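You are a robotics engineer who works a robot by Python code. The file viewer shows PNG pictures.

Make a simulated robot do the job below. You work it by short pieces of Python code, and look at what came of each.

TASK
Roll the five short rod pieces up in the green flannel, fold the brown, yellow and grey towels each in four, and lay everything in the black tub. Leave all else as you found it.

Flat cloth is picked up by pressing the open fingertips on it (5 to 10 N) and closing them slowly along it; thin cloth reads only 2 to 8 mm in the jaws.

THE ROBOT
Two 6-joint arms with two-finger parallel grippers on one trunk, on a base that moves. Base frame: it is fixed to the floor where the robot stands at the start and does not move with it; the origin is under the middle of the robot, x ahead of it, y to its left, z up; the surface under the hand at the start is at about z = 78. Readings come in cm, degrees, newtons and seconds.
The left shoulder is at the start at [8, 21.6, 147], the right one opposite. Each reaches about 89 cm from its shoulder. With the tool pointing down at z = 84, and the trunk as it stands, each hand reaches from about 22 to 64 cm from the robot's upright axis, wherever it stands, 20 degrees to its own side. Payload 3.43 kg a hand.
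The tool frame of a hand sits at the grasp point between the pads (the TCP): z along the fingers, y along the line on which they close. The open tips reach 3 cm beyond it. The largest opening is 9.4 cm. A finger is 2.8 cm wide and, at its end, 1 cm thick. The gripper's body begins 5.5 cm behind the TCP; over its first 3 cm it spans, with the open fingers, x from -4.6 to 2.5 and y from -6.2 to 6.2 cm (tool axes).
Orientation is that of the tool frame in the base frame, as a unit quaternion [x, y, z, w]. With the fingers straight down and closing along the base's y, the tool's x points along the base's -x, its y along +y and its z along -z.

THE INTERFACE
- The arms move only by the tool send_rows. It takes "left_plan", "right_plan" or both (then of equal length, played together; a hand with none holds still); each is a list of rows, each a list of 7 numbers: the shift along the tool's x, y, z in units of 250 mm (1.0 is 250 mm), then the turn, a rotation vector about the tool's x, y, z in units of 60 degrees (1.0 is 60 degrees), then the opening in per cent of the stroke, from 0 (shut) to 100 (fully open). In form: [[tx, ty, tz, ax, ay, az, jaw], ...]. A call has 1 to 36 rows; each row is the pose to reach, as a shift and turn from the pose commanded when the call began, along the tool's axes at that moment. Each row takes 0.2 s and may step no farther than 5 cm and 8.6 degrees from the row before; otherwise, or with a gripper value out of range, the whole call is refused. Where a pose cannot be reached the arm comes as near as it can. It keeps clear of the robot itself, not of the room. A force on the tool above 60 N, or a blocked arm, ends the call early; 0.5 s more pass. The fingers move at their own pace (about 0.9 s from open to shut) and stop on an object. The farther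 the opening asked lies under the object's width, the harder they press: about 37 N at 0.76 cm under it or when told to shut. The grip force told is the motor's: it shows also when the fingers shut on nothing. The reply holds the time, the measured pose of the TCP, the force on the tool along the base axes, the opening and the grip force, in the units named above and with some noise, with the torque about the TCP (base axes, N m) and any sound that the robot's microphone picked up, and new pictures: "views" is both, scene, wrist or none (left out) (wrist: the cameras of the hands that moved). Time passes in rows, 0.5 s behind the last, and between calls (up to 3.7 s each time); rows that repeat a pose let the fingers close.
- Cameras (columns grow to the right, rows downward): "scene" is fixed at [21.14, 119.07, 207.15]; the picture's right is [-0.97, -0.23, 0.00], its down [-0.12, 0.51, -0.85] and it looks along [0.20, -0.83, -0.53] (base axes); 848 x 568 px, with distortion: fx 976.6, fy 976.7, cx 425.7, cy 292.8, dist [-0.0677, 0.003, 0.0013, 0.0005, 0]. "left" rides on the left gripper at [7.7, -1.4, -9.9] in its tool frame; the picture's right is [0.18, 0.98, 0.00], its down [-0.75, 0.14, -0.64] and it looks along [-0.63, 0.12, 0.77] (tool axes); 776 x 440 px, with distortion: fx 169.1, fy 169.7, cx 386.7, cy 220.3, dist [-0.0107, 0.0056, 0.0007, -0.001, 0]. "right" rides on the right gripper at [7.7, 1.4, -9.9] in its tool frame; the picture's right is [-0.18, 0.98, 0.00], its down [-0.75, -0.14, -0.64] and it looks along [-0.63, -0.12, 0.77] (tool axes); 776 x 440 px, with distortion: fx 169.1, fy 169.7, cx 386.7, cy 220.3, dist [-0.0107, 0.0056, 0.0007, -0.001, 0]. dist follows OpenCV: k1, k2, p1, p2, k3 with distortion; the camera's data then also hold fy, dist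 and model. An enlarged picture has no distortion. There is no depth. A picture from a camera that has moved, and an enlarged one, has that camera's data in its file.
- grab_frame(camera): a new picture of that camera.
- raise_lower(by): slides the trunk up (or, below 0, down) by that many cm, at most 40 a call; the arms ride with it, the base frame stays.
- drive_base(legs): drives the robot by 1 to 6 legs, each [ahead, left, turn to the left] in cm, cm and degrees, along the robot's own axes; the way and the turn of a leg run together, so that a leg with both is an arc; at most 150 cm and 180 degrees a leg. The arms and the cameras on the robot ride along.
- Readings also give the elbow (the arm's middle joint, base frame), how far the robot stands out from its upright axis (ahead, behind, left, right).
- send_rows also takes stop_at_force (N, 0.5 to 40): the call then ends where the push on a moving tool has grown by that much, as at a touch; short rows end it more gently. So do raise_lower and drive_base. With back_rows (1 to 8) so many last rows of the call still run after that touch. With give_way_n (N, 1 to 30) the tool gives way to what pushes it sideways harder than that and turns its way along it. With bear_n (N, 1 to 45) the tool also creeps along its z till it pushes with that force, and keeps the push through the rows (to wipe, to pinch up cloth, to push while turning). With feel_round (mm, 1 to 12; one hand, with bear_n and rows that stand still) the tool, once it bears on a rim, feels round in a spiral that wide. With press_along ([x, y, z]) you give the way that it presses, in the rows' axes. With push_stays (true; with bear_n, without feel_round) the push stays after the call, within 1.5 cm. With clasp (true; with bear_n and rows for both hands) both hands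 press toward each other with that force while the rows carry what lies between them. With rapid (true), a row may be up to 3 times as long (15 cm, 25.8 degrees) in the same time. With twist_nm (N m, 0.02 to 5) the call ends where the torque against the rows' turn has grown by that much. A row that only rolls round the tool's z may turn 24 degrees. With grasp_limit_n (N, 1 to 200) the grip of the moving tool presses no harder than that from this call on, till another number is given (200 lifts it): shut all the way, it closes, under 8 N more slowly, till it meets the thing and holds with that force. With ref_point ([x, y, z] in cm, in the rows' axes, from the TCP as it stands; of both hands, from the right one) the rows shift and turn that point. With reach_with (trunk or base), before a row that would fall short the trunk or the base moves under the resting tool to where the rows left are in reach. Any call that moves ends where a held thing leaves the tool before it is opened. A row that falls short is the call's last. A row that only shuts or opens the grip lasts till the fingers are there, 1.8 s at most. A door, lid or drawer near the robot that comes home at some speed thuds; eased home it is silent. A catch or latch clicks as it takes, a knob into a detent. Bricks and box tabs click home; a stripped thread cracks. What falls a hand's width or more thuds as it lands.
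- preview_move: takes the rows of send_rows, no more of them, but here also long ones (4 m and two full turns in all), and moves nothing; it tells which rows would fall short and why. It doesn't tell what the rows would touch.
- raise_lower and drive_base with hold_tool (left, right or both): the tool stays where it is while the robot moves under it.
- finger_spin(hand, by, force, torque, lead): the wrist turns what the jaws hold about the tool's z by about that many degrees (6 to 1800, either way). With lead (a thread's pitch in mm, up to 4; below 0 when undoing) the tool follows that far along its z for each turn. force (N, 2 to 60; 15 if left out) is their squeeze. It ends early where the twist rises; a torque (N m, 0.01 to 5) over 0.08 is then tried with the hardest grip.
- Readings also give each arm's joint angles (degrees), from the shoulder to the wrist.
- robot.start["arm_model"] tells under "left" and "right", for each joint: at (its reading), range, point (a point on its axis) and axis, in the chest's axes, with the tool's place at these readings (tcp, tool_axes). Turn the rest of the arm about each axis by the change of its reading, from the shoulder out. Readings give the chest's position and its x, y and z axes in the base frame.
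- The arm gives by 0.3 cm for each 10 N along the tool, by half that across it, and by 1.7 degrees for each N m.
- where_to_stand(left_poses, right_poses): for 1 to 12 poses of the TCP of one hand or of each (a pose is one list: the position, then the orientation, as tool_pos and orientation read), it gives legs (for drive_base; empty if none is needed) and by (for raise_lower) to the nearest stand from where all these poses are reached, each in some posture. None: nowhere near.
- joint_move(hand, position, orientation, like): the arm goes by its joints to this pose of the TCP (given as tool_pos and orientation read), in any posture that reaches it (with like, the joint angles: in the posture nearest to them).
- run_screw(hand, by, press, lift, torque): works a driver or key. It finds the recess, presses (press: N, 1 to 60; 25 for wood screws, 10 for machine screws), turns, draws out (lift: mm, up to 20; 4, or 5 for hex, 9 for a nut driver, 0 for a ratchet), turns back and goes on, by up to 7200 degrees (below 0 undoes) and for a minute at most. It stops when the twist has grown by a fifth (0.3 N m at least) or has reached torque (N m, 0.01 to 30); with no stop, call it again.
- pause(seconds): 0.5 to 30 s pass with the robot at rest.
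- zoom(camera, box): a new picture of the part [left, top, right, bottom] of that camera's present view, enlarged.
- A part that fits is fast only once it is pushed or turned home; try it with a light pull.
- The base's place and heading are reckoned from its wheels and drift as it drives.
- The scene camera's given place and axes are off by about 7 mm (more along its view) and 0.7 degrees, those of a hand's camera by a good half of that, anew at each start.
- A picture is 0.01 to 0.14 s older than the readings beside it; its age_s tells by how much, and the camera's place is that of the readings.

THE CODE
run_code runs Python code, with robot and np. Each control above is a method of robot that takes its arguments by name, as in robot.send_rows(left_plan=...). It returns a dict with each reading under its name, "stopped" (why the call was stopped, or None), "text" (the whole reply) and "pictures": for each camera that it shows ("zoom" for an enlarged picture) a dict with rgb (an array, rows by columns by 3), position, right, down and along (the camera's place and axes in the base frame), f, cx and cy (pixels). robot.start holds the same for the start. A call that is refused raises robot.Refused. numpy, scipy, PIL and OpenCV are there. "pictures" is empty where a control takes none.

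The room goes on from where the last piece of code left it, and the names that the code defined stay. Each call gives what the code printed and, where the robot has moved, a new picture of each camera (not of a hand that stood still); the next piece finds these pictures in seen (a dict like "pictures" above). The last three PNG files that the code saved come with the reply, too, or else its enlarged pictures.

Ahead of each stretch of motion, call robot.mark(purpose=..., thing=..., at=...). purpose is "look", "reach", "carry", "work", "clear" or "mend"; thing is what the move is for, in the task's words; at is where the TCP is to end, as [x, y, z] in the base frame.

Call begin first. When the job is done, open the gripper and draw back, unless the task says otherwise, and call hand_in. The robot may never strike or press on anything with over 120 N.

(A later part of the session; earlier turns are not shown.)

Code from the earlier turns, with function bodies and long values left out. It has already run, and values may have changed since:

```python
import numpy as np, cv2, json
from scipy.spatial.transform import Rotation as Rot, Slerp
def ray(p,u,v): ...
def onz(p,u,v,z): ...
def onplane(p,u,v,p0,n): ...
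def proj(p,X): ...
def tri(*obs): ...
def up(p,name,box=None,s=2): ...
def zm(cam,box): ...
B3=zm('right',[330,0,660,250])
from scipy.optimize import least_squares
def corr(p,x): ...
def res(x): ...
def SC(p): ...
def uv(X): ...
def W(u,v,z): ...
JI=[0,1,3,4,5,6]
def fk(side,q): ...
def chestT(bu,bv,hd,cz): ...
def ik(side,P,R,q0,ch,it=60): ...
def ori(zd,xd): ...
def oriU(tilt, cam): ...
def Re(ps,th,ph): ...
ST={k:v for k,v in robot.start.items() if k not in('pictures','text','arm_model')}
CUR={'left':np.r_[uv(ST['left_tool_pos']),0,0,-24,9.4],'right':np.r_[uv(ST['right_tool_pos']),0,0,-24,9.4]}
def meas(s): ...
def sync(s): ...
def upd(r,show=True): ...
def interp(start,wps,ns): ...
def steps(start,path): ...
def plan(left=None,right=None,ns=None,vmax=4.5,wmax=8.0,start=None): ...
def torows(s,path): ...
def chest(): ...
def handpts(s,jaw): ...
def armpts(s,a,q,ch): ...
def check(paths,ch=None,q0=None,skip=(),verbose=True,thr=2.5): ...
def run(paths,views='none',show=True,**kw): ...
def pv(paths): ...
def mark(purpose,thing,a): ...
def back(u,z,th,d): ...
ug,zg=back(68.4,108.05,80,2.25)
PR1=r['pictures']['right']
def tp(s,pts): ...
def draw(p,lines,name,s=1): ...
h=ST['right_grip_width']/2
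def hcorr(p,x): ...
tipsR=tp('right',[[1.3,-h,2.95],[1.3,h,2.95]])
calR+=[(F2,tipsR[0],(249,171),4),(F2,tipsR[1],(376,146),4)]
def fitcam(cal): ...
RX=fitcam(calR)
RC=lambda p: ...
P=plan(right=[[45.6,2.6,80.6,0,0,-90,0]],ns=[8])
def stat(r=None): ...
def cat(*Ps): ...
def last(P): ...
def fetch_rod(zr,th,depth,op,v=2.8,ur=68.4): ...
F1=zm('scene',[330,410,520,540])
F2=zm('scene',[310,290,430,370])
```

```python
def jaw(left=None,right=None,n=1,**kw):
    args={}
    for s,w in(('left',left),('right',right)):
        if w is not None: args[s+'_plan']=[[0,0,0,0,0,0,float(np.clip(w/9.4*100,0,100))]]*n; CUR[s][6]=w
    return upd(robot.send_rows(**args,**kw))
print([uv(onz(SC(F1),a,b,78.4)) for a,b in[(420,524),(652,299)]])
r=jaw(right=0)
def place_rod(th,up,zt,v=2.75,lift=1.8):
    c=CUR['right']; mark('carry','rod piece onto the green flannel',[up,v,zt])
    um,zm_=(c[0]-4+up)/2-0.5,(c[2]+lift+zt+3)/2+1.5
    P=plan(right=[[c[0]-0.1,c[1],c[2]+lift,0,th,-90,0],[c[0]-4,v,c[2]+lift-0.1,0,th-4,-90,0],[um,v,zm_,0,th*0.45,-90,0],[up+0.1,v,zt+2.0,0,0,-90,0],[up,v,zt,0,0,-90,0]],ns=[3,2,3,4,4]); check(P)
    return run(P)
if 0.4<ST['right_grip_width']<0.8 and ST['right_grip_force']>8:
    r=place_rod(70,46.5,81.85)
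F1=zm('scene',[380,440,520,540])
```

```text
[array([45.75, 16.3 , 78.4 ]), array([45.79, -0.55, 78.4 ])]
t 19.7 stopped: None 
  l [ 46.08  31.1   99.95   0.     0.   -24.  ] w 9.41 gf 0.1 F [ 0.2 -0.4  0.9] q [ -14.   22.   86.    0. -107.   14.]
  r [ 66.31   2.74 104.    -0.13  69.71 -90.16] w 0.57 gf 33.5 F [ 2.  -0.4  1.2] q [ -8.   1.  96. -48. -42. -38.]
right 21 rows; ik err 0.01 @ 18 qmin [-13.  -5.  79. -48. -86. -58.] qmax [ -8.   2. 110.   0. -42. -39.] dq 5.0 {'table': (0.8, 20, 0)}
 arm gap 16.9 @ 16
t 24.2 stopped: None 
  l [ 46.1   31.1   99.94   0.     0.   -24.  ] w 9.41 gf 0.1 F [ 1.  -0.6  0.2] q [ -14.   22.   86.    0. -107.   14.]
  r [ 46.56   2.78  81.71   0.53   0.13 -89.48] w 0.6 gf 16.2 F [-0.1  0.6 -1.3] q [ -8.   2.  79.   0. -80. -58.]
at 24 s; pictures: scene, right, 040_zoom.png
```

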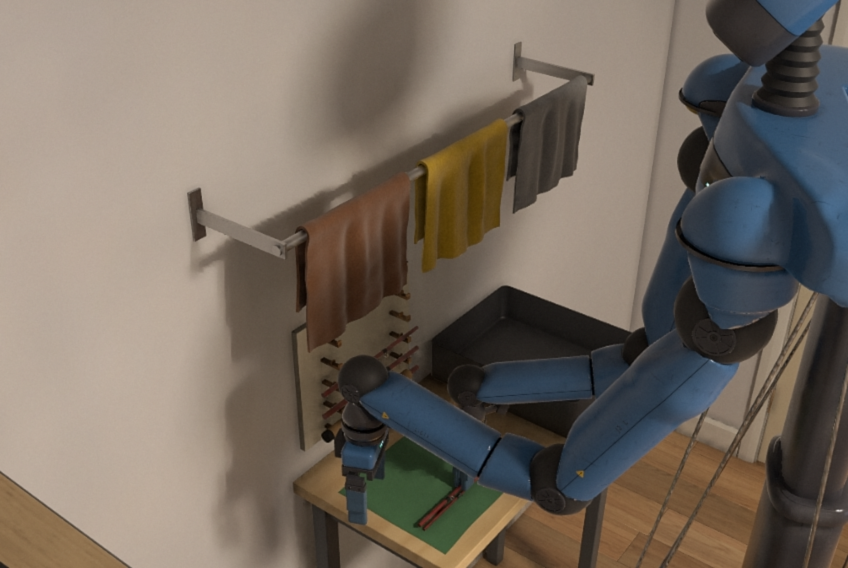

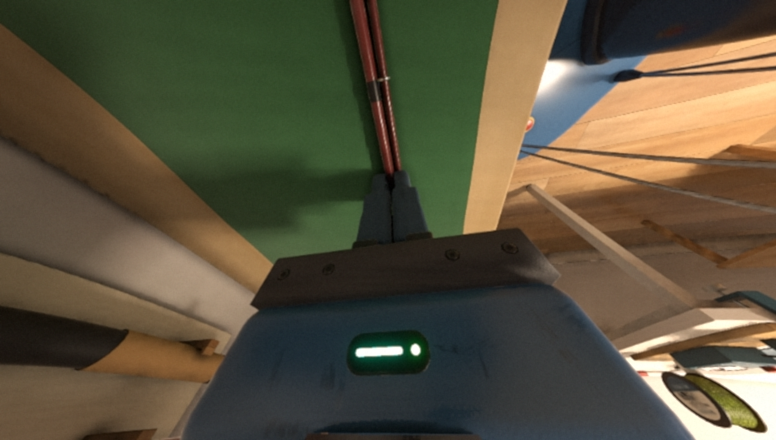

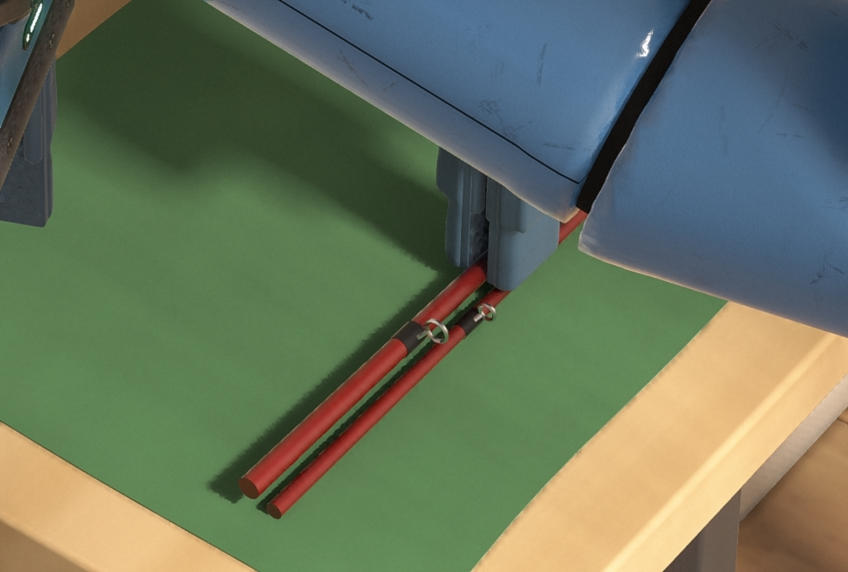

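```python
def fetch_rod(zr,th,depth,op,v=2.8,ur=68.4):
    c=CUR['right']; ug,zg=back(ur,zr,th,3-depth); up_,zp=back(ur,zr,th,3-depth+3.5)
    um,zm_=(c[0]+up_)/2-1.0,(c[2]+zp)/2+2.0
    P=plan(right=[[c[0]+0.2,c[1],c[2]+3.0,0,4,-90,op],[um,v,max(zm_,c[2]+6),0,th*0.5,-90,op],[up_,v,zp,0,th-2,-90,op],[ug,v,zg,0,th,-90,op]],ns=[3,3,4,4])
    mark('reach','next rod piece',[ug,v,zg]); check(P); r=run(P,show=False)
    if r['stopped']: stat(r); return r
    return jaw(right=0)
def letgo(w,dz=0.0):
    c=CUR['right']; mark('clear','rod piece',c); CUR['right'][6]=w
    return upd(robot.send_rows(right_plan=[[0,0,-dz/25,0,0,0,0]]*(dz>0)+[[0,0,-dz/25,0,0,0,w/9.4*100]]),False)
r=letgo(2.6,0.15)
r=fetch_rod(98.25,60,0.7,2.6)
F1=zm('scene',[380,440,520,540]); F2=zm('scene',[310,300,430,380])
```

```text
right 16 rows; ik err 0.0 @ 15 qmin [-11.  -3.  80. -39. -84. -58.] qmax [ -7.   3. 102.  -0. -45. -44.] dq 5.0 {'table': (1.3, 0, 7), 'board': (1.8, 15, 37)}
 arm gap 16.9 @ 8
t 30.0 stopped: None 
  l [ 46.1   31.1   99.95   0.     0.   -24.  ] w 9.41 gf 0.0 F [ 1.  -0.6  0.2] q [ -14.   22.   86.    0. -107.   14.]
  r [ 66.34   2.88  99.45  -0.14  59.99 -90.2 ] w 0.81 gf 13.8 F [ 0.9 -0.5 -1.7] q [ -7.   3.  91. -39. -45. -44.]
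at 30 s; pictures: scene, right, 045_zoom.png, 046_zoom.png
```

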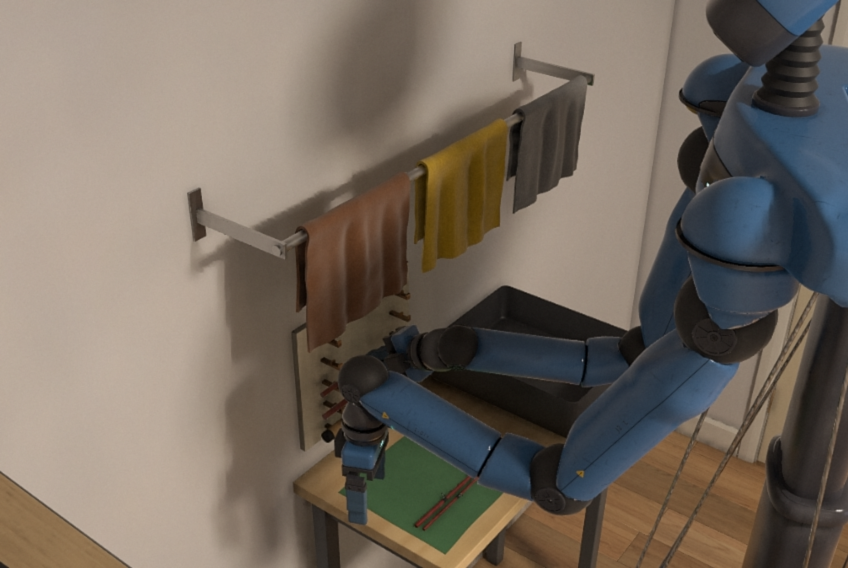

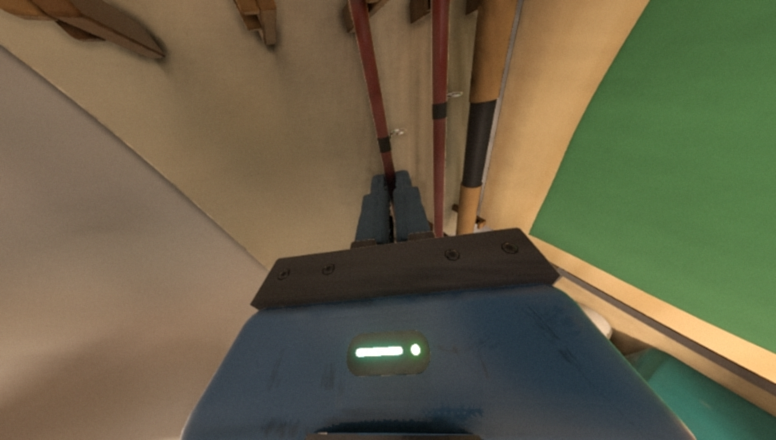

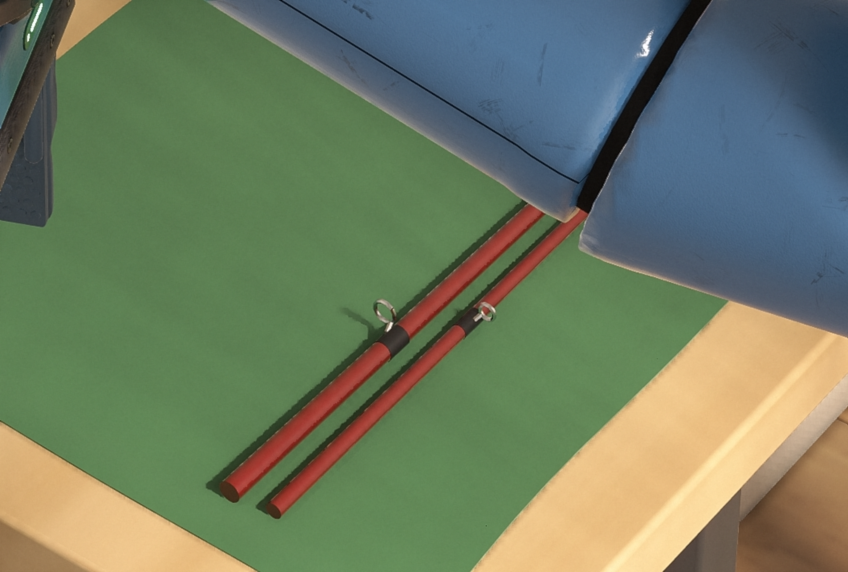

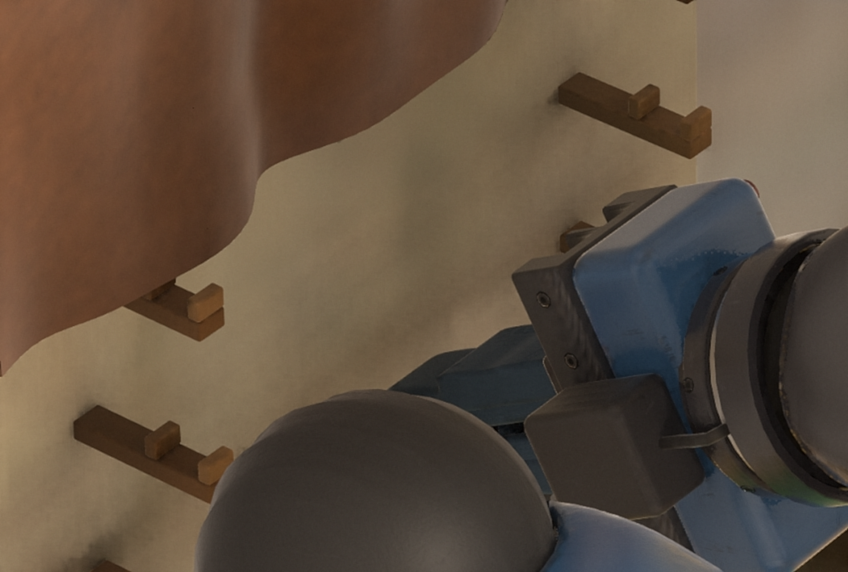

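```python
a2=[uv(onz(SC(F1),a,b,78.45)) for a,b in[(231,491),(535,207)]]; print(a2)
u3=(a2[0][0]+a2[1][0])/2+0.87
r=place_rod(60,u3,82.1)
F0=zm('scene',[380,440,520,540])
if not r['stopped']:
    r=letgo(2.8)
    r=fetch_rod(93.2,55,0.8,2.8,v=2.7)
F1=zm('scene',[380,440,520,540])
```

```text
[array([47.35, 16.56, 78.45]), array([47.2 , -0.06, 78.45])]
right 19 rows; ik err 0.01 @ 16 qmin [-10.  -2.  76. -38. -86. -59.] qmax [ -7.   5. 104.   0. -46. -45.] dq 5.0 {'table': (1.1, 18, 0)}
 arm gap 16.9 @ 8
t 34.0 stopped: None 
  l [ 46.09  31.11  99.94   0.     0.   -24.  ] w 9.41 gf 0.1 F [ 0.9 -0.8  0. ] q [ -14.   22.   86.    0. -107.   14.]
  r [ 48.23   2.69  82.07   0.01  -0.   -90.01] w 0.78 gf 13.7 F [ 1.2 -1.8 -0.1] q [ -7.   5.  76.   0. -81. -59.]
right 16 rows; ik err 0.01 @ 15 qmin [ -9.  -1.  78. -37. -84. -59.] qmax [ -6.   6.  96.  -0. -43. -43.] dq 5.0 {'table': (1.6, 0, 7), 'board': (1.6, 15, 31)}
 arm gap 16.9 @ 1
t 40.0 stopped: None 
  l [ 46.1   31.1   99.94   0.     0.   -24.  ] w 9.41 gf 0.0 F [ 0.9 -0.8  0. ] q [ -14.   22.   86.    0. -107.   14.]
  r [ 66.55   2.71  94.5    0.34  55.03 -89.65] w 1.04 gf 9.1 F [ 1.9 -1.2 -1.2] q [ -6.   5.  82. -36. -42. -43.]
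at 40 s; pictures: scene, right, 049_zoom.png, 053_zoom.png
```

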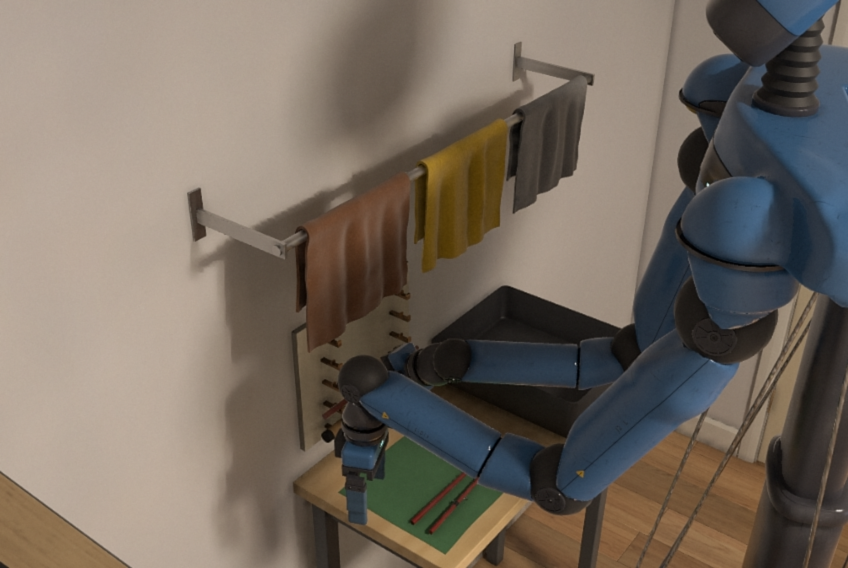

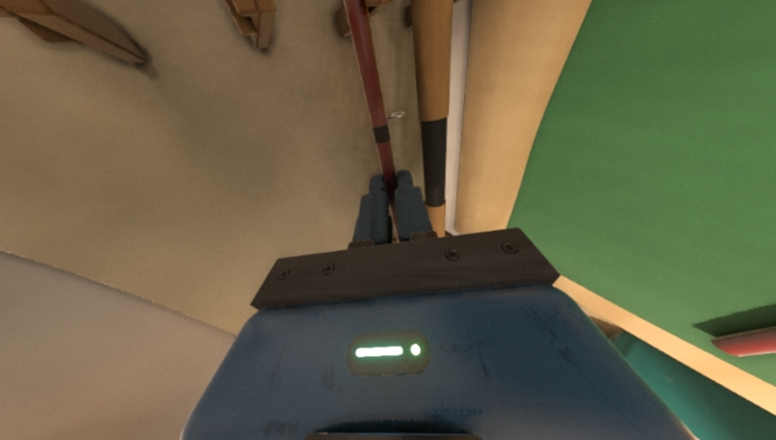

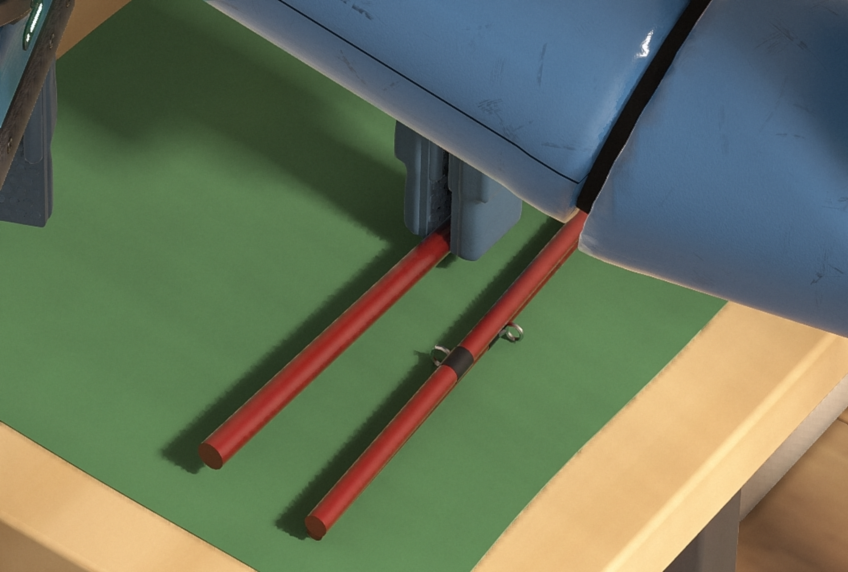

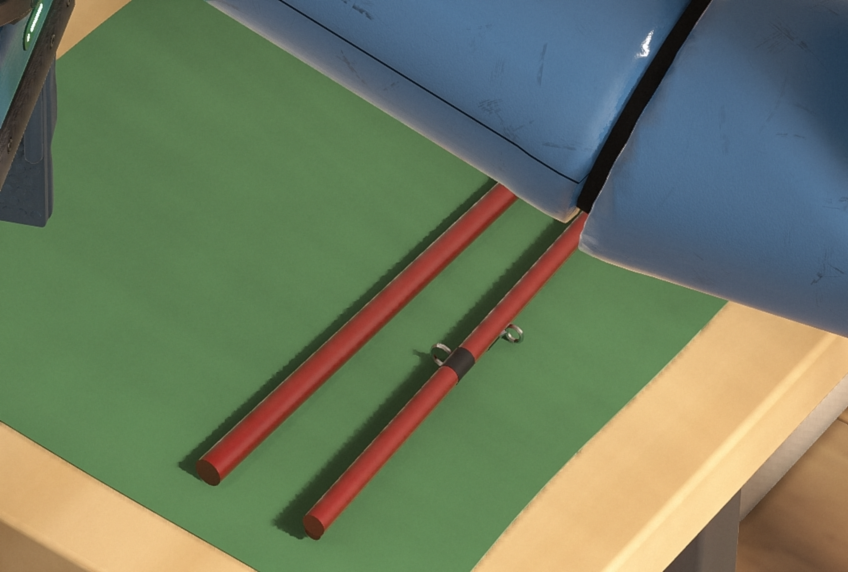

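```python
F2=zm('scene',[415,480,485,540])
GL=robot.grab_frame(camera='left')['pictures']['left']
F3=zm('left',[0,0,360,200])
print([uv(onz(SC(F1),a,b,78.5)) for a,b in[(208,472),(505,192),(314,527),(578,228)]])
```

```text
[array([48.41, 16.39, 78.5 ]), array([48.4 ,  0.01, 78.5 ]), array([44.32, 16.23, 78.5 ]), array([45.45, -0.06, 78.5 ])]
at 40 s; pictures: 055_zoom.png, 057_zoom.png
```

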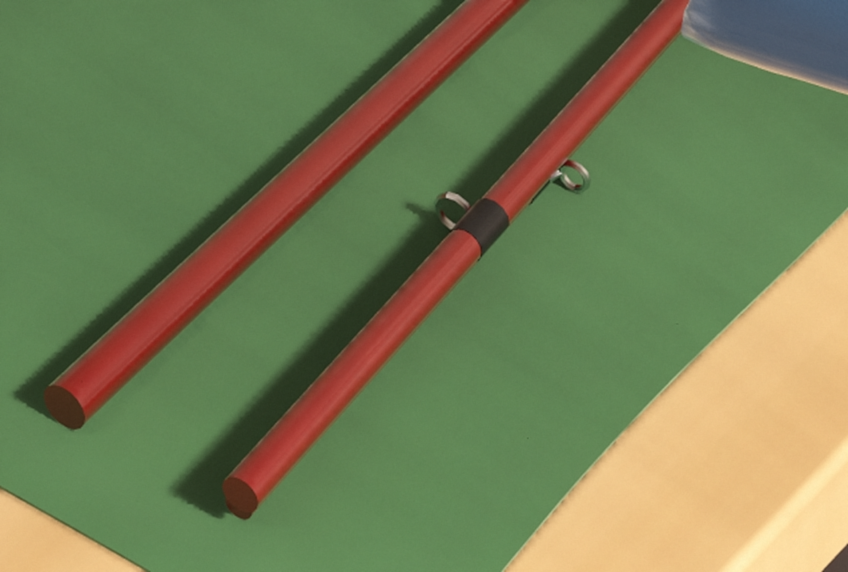

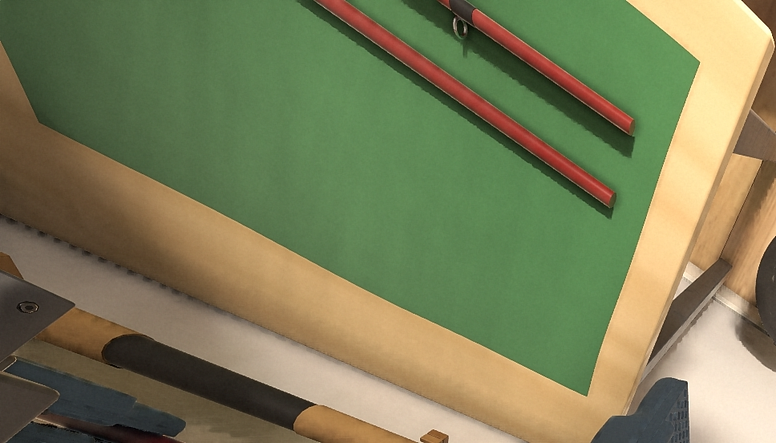

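```python
for s,l in[((240,494),(632,126)),((65,405),(613,199))]:
    X,e=tri((SC(F2),*s),(F3,*l)); print(uv(X),e)
print(uv(onz(SC(F2),241,508,78.37)), uv(onz(F3,698,63,78.1)), uv(onz(F3,588,396,78.1)), uv(onz(F3,38,122,78.1)))
up(GL,'a.png',box=(60,0,400,200),s=4)
```

```text
[44.01 16.6  79.12] [0.05, 0.05]
[48.28 16.49 78.69] [0.03, 0.03]
[44.24 16.33 78.37] [39.37 18.53 78.1 ] [64.56 18.5  78.1 ] [ 64.67 -13.82  78.1 ]
at 40 s; pictures: a.png
```

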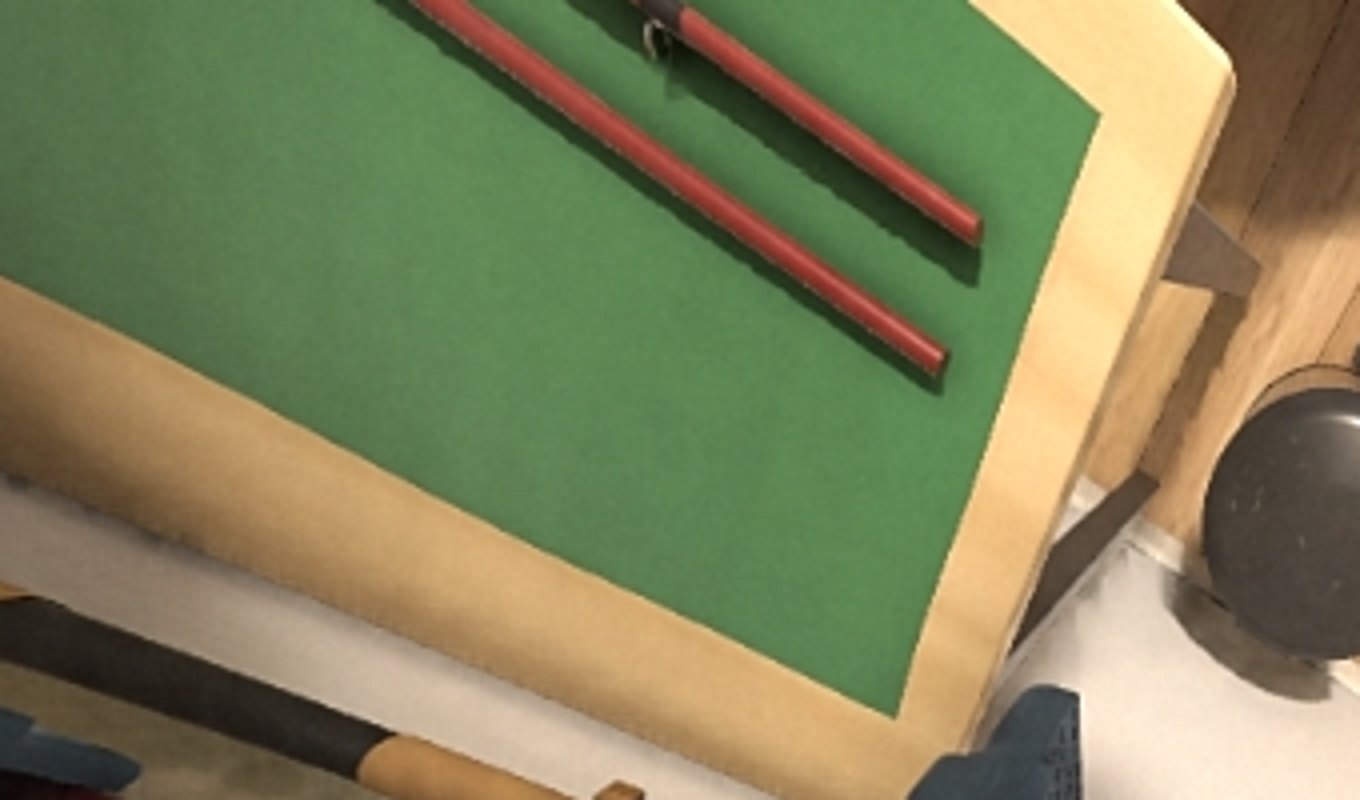

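```python
r=place_rod(55,46.95,82.6,v=2.65)
F0=zm('scene',[400,460,500,540])
if not r['stopped']:
    r=letgo(4.0)
    r=fetch_rod(88.1,50,0.85,4.0,v=2.5,ur=68.45)
F1=zm('scene',[400,460,500,540])
```

```text
right 18 rows; ik err 0.01 @ 14 qmin [ -9.  -1.  80. -36. -87. -58.] qmax [ -6.   5.  98.   0. -43. -44.] dq 7.0 {'table': (1.6, 17, 0), 'board': (2.4, 0, 37)}
 arm gap 17.0 @ 14
t 43.9 stopped: None 
  l [ 46.09  31.11  99.94   0.     0.   -24.  ] w 9.41 gf 0.2 F [ 0.8 -0.8  0.2] q [ -14.   22.   86.    0. -107.   14.]
  r [ 46.93   2.62  82.57  -1.38   0.17 -91.45] w 0.99 gf 19.8 F [ 0.6  0.5 -1.3] q [ -8.   2.  80.  -0. -82. -58.]
right 15 rows; ik err 0.01 @ 14 qmin [ -9.  -1.  71. -35. -85. -58.] qmax [ -4.   9.  92.  -0. -39. -42.] dq 7.0 {'table': (2.1, 0, 1), 'board': (1.0, 14, 31)}
 arm gap 17.0 @ 0
t 49.8 stopped: None 
  l [ 46.07  31.12  99.95   0.     0.   -24.  ] w 9.41 gf 0.1 F [ 0.8 -0.8  0.1] q [ -14.   22.   86.    0. -107.   14.]
  r [ 66.8    2.5   89.49  -0.49  50.19 -90.15] w 2.0 gf 12.7 F [ 0.5 -1.7  2.7] q [ -5.   9.  71. -36. -40. -41.]
at 50 s; pictures: scene, right, 059_zoom.png, 063_zoom.png
```

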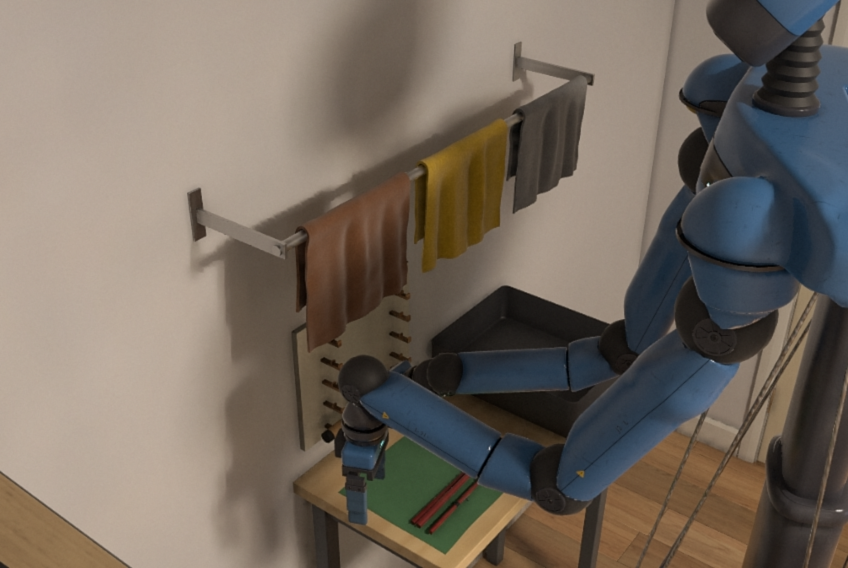

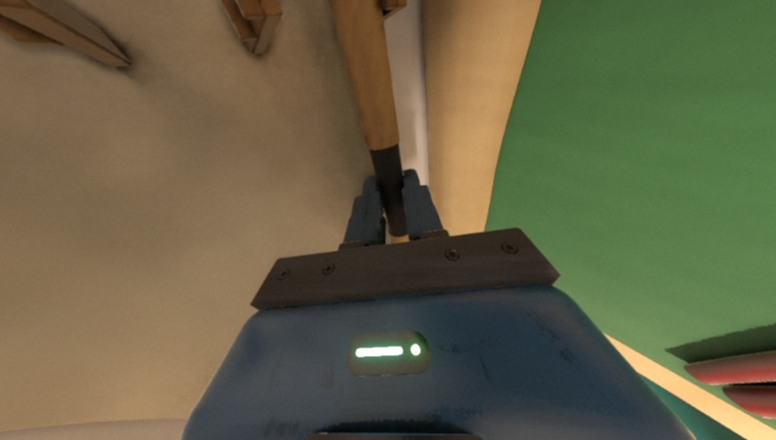

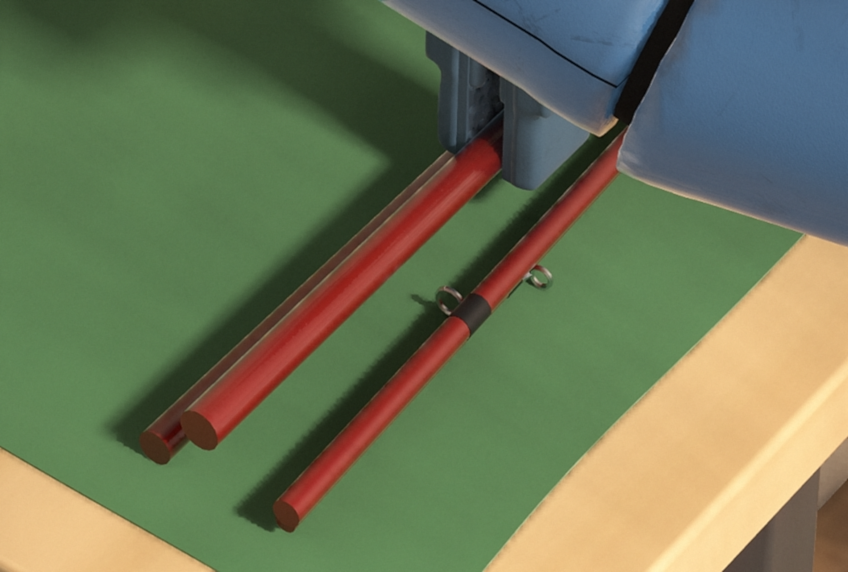

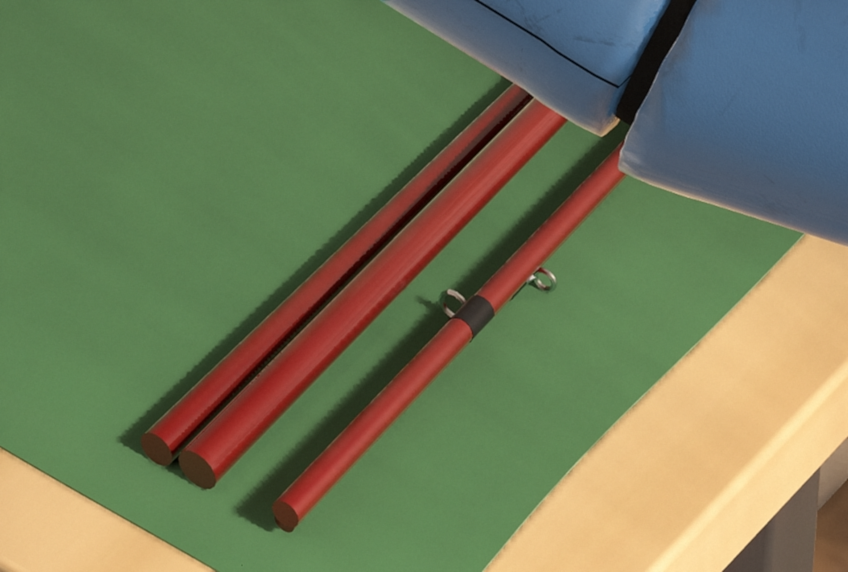

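```python
r=place_rod(50,50.15,82.55,v=2.7,lift=1.6)
F0=zm('scene',[390,455,500,540])
for cz in(136,138):
  ch=chestT(0,0,0,cz)
  for s,v,ph in(('left',11.8,90),('right',-6.2,-90)):
    for (u,z,t) in[(41,81,0),(37.5,83.5,10),(48,83,-15),(48,83,-25),(61,81,0),(63,81,0),(50,90,0)]:
        q,e=ik(s,W(u,v,z),Re(0,t,ph),[0,10,0,90,0,-100,-ph if s=='left' else ph],ch); print(cz,s,(u,z,t),q[JI].round(0),round(e,2))
```

```text
right 17 rows; ik err 0.01 @ 13 qmin [ -7.   2.  72. -35. -85. -61.] qmax [ -4.   9.  90.   0. -40. -42.] dq 7.0 {'table': (1.5, 16, 0), 'board': (2.3, 1, 31)}
 arm gap 17.0 @ 4
t 53.5 stopped: None 
  l [ 46.11  31.1   99.94   0.     0.   -24.  ] w 9.41 gf 0.1 F [ 1.1 -1.4  0.5] q [ -14.   22.   86.    0. -107.   14.]
  r [ 50.15   2.6   82.63   1.71  -0.64 -88.46] w 2.0 gf 12.6 F [ 2.  -1.4  0.4] q [ -5.   7.  74.   0. -82. -61.]
136 left (41, 81, 0) [ -16.   -2.  102.    0. -100.  -74.] 0.0
136 left (37.5, 83.5, 10) [-21. -12. 116.  -4. -94. -70.] 0.0
136 left (48, 83, -15) [ -12.   17.   80.    3. -112.  -77.] 0.0
136 left (48, 83, -25) [ -11.   23.   68.    5. -115.  -77.] 0.68
136 left (61, 81, 0) [-10.  32.  54.  -0. -86. -80.] 0.0
136 left (63, 81, 0) [-10.  37.  45.  -0. -82. -80.] 0.01
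136 left (50, 90, 0) [ -13.   14.   98.   -0. -113.  -77.] 0.0
136 right (41, 81, 0) [ -25.    1.   98.    0. -100.  -65.] 0.0
136 right (37.5, 83.5, 10) [-31.  -8. 112.  -5. -95. -60.] 0.0
136 right (48, 83, -15) [ -19.   20.   76.    5. -110.  -70.] 0.0
136 right (48, 83, -25) [ -18.   26.   64.    8. -114.  -71.] 0.0
136 right (61, 81, 0) [-16.  35.  48.   0. -84. -74.] 0.0
136 right (63, 81, 0) [-16.  41.  38.   0. -79. -74.] 0.0
136 right (50, 90, 0) [ -20.   16.   95.    0. -111.  -70.] 0.0
138 left (41, 81, 0) [-16.  -2.  98.   0. -96. -74.] 0.0
138 left (37.5, 83.5, 10) [-21. -12. 112.  -4. -91. -70.] 0.0
138 left (48, 83, -15) [ -12.   18.   76.    3. -108.  -77.] 0.0
138 left (48, 83, -25) [ -11.   24.   64.    5. -113.  -78.] 0.0
138 left (61, 81, 0) [-10.  33.  48.  -0. -82. -80.] 0.0
138 left (63, 81, 0) [-10.  39.  38.  -0. -77. -80.] 0.0
138 left (50, 90, 0) [ -13.   13.   96.   -0. -109.  -77.] 0.0
138 right (41, 81, 0) [-25.   1.  95.   0. -96. -65.] 0.0
138 right (37.5, 83.5, 10) [-31.  -9. 109.  -5. -92. -60.] 0.0
138 right (48, 83, -15) [ -19.   20.   72.    5. -106.  -70.] 0.0
138 right (48, 83, -25) [ -18.   27.   60.    8. -110.  -71.] 0.0
138 right (61, 81, 0) [-16.  37.  42.   0. -79. -74.] 0.0
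138 right (63, 81, 0) [-16.  45.  28.   0. -72. -74.] 0.0
138 right (50, 90, 0) [ -20.   16.   92.    0. -108.  -70.] 0.0
at 53 s; pictures: scene, right, 066_zoom.png
```

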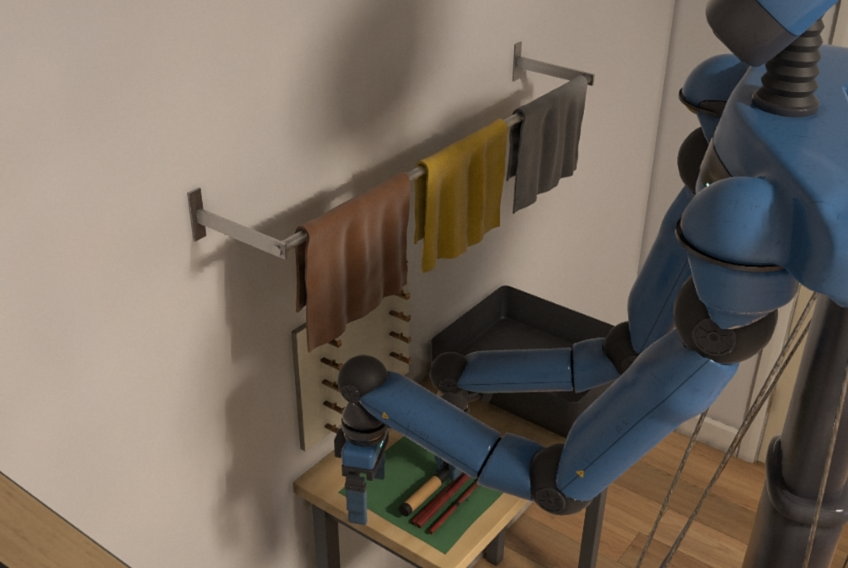

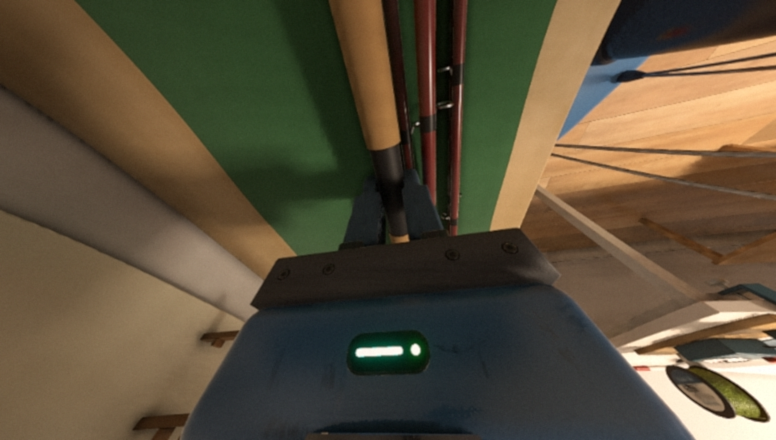

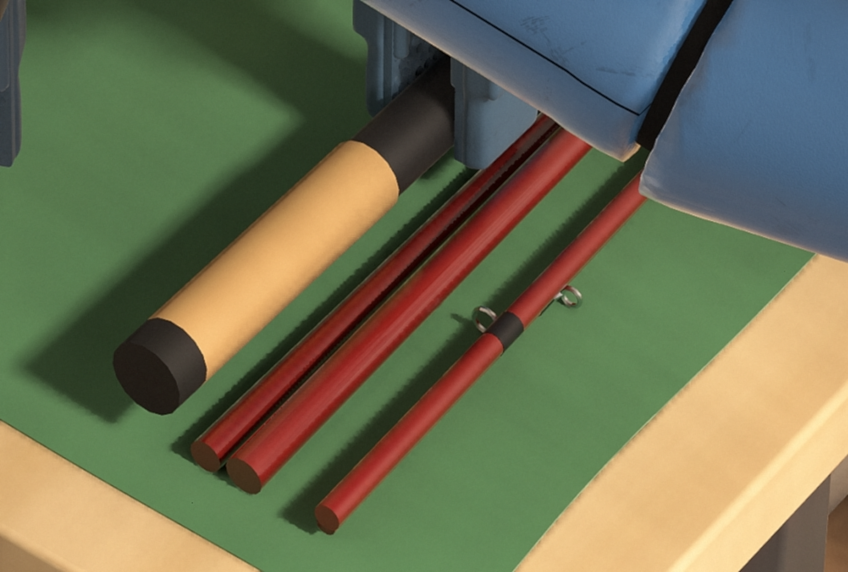

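```python
r=letgo(3.3)
c=CUR['right']; l=CUR['left']
mark('reach','near edge of the green flannel',[41,-6.2,81.1])
P=plan(right=[[49.6,2.3,86.5,0,0,-90,3.3],[41,-6.2,92,0,0,-90,2.7]],left=[[45,27,98.5,0,0,2,8],[41,11.8,92,0,0,90,2.7]],ns=[4,10]); check(P)
r=run(P)
F0=zm('scene',[340,430,520,560])
```

```text
left 20 rows; ik err 0.01 @ 1 qmin [ -39.   13.   83.   -0. -107.  -75.] qmax [-15.  21.  88.  -0. -96.  13.] dq 6.0 {}
right 20 rows; ik err 0.01 @ 6 qmin [ -5. -14.  75.   0. -99. -68.] qmax [  2.   7. 113.   0. -82. -61.] dq 3.0 {'table': (1.9, 0, 31)}
 arm gap 8.8 @ 19
t 58.7 stopped: None 
  l [41.01 11.81 91.95 -0.09 -0.1  89.83] w 2.7 gf 0.1 F [-0.1 -1.2  0.8] q [-39.  13.  83.   0. -96. -75.]
  r [ 40.89  -6.29  91.89   2.45   0.36 -87.63] w 2.7 gf 0.0 F [-0.2 -0.8 -0.7] q [  2. -14. 114.   0. -99. -68.]
at 59 s; pictures: scene, right, left, 070_zoom.png
```

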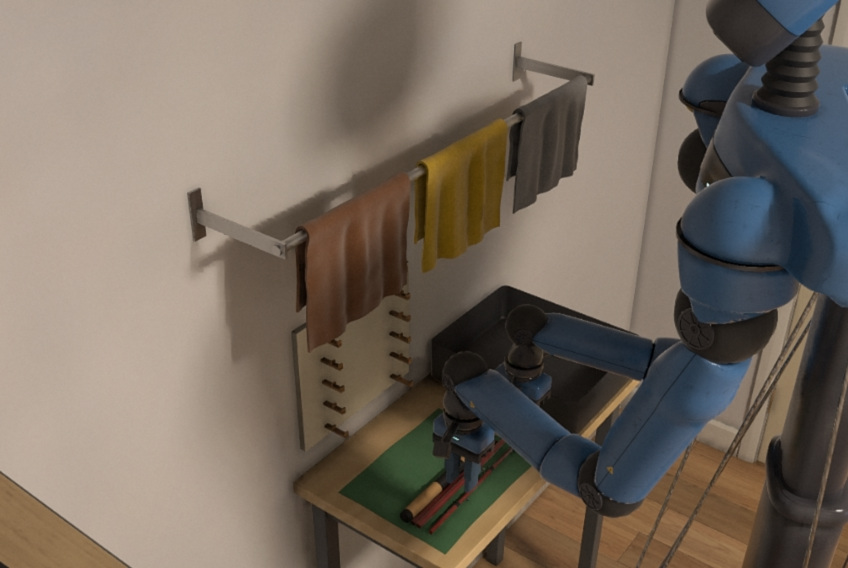

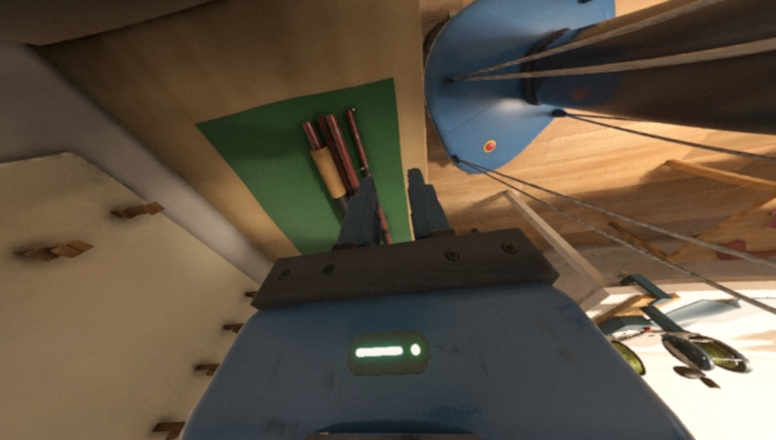

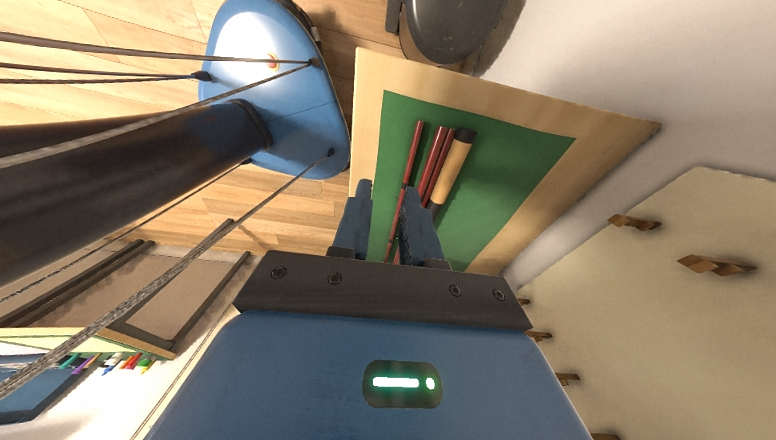

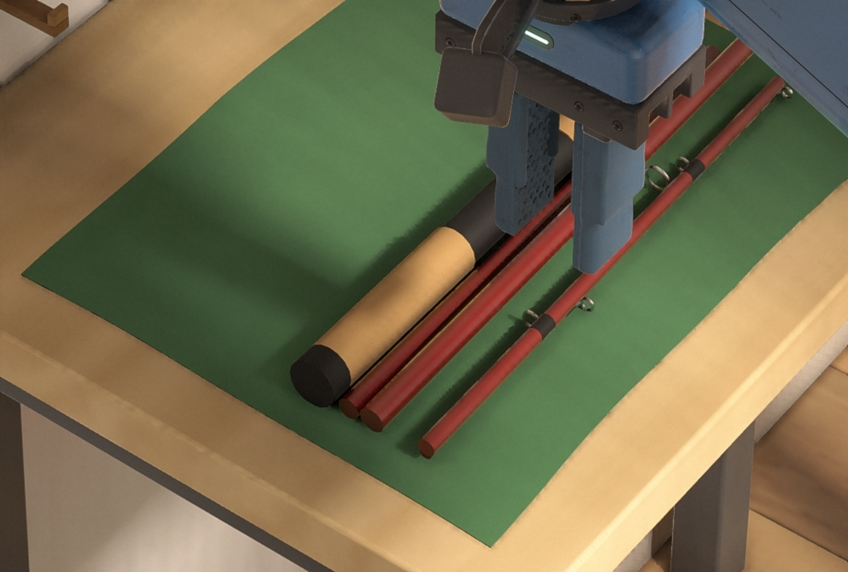

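```python
G1=zm('left',[330,30,680,240]); G2=zm('right',[180,50,450,220])
print('scene',[uv(onz(SC(F0),a,b,78.15)) for a,b in[(22,274),(492,546),(215,104),(580,440),(815,185)]])
mark('reach','near edge of the green flannel',[41,-6.2,81.1])
r=upd(robot.drive_base(legs=[[0,0,-24.2]],hold_tool='both'))
print(ST['robot x, y, heading'],ST['chest position'],ST['stands out'])
F1=zm('scene',[400,400,540,500])
```

```text
scene [array([64.4 , 18.44, 78.15]), array([39.31, 18.58, 78.15]), array([64.75,  4.92, 78.15]), array([39.83, 11.71, 78.15]), array([40.4 , -7.18, 78.15])]
t 62.6 stopped: None 
  l [41.11 11.53 91.99 -0.2  -0.06 90.2 ] w 2.7 gf 0.1 F [-0.1 -1.2  0.6] q [ -16.   -2.  102.    0. -100.  -74.]
  r [ 40.84  -6.57  91.96   3.47   0.39 -86.29] w 2.7 gf 0.0 F [ 0.8 -0.6 -0.7] q [-25.   1.  99.  -0. -99. -65.]
[-0.16, 0.02, -24.6] [0.01, -0.01, 147.0] [46.0, 38.0, 36.0, 36.0]
at 63 s; pictures: scene, left, 072_zoom.png, 073_zoom.png, 075_zoom.png
```

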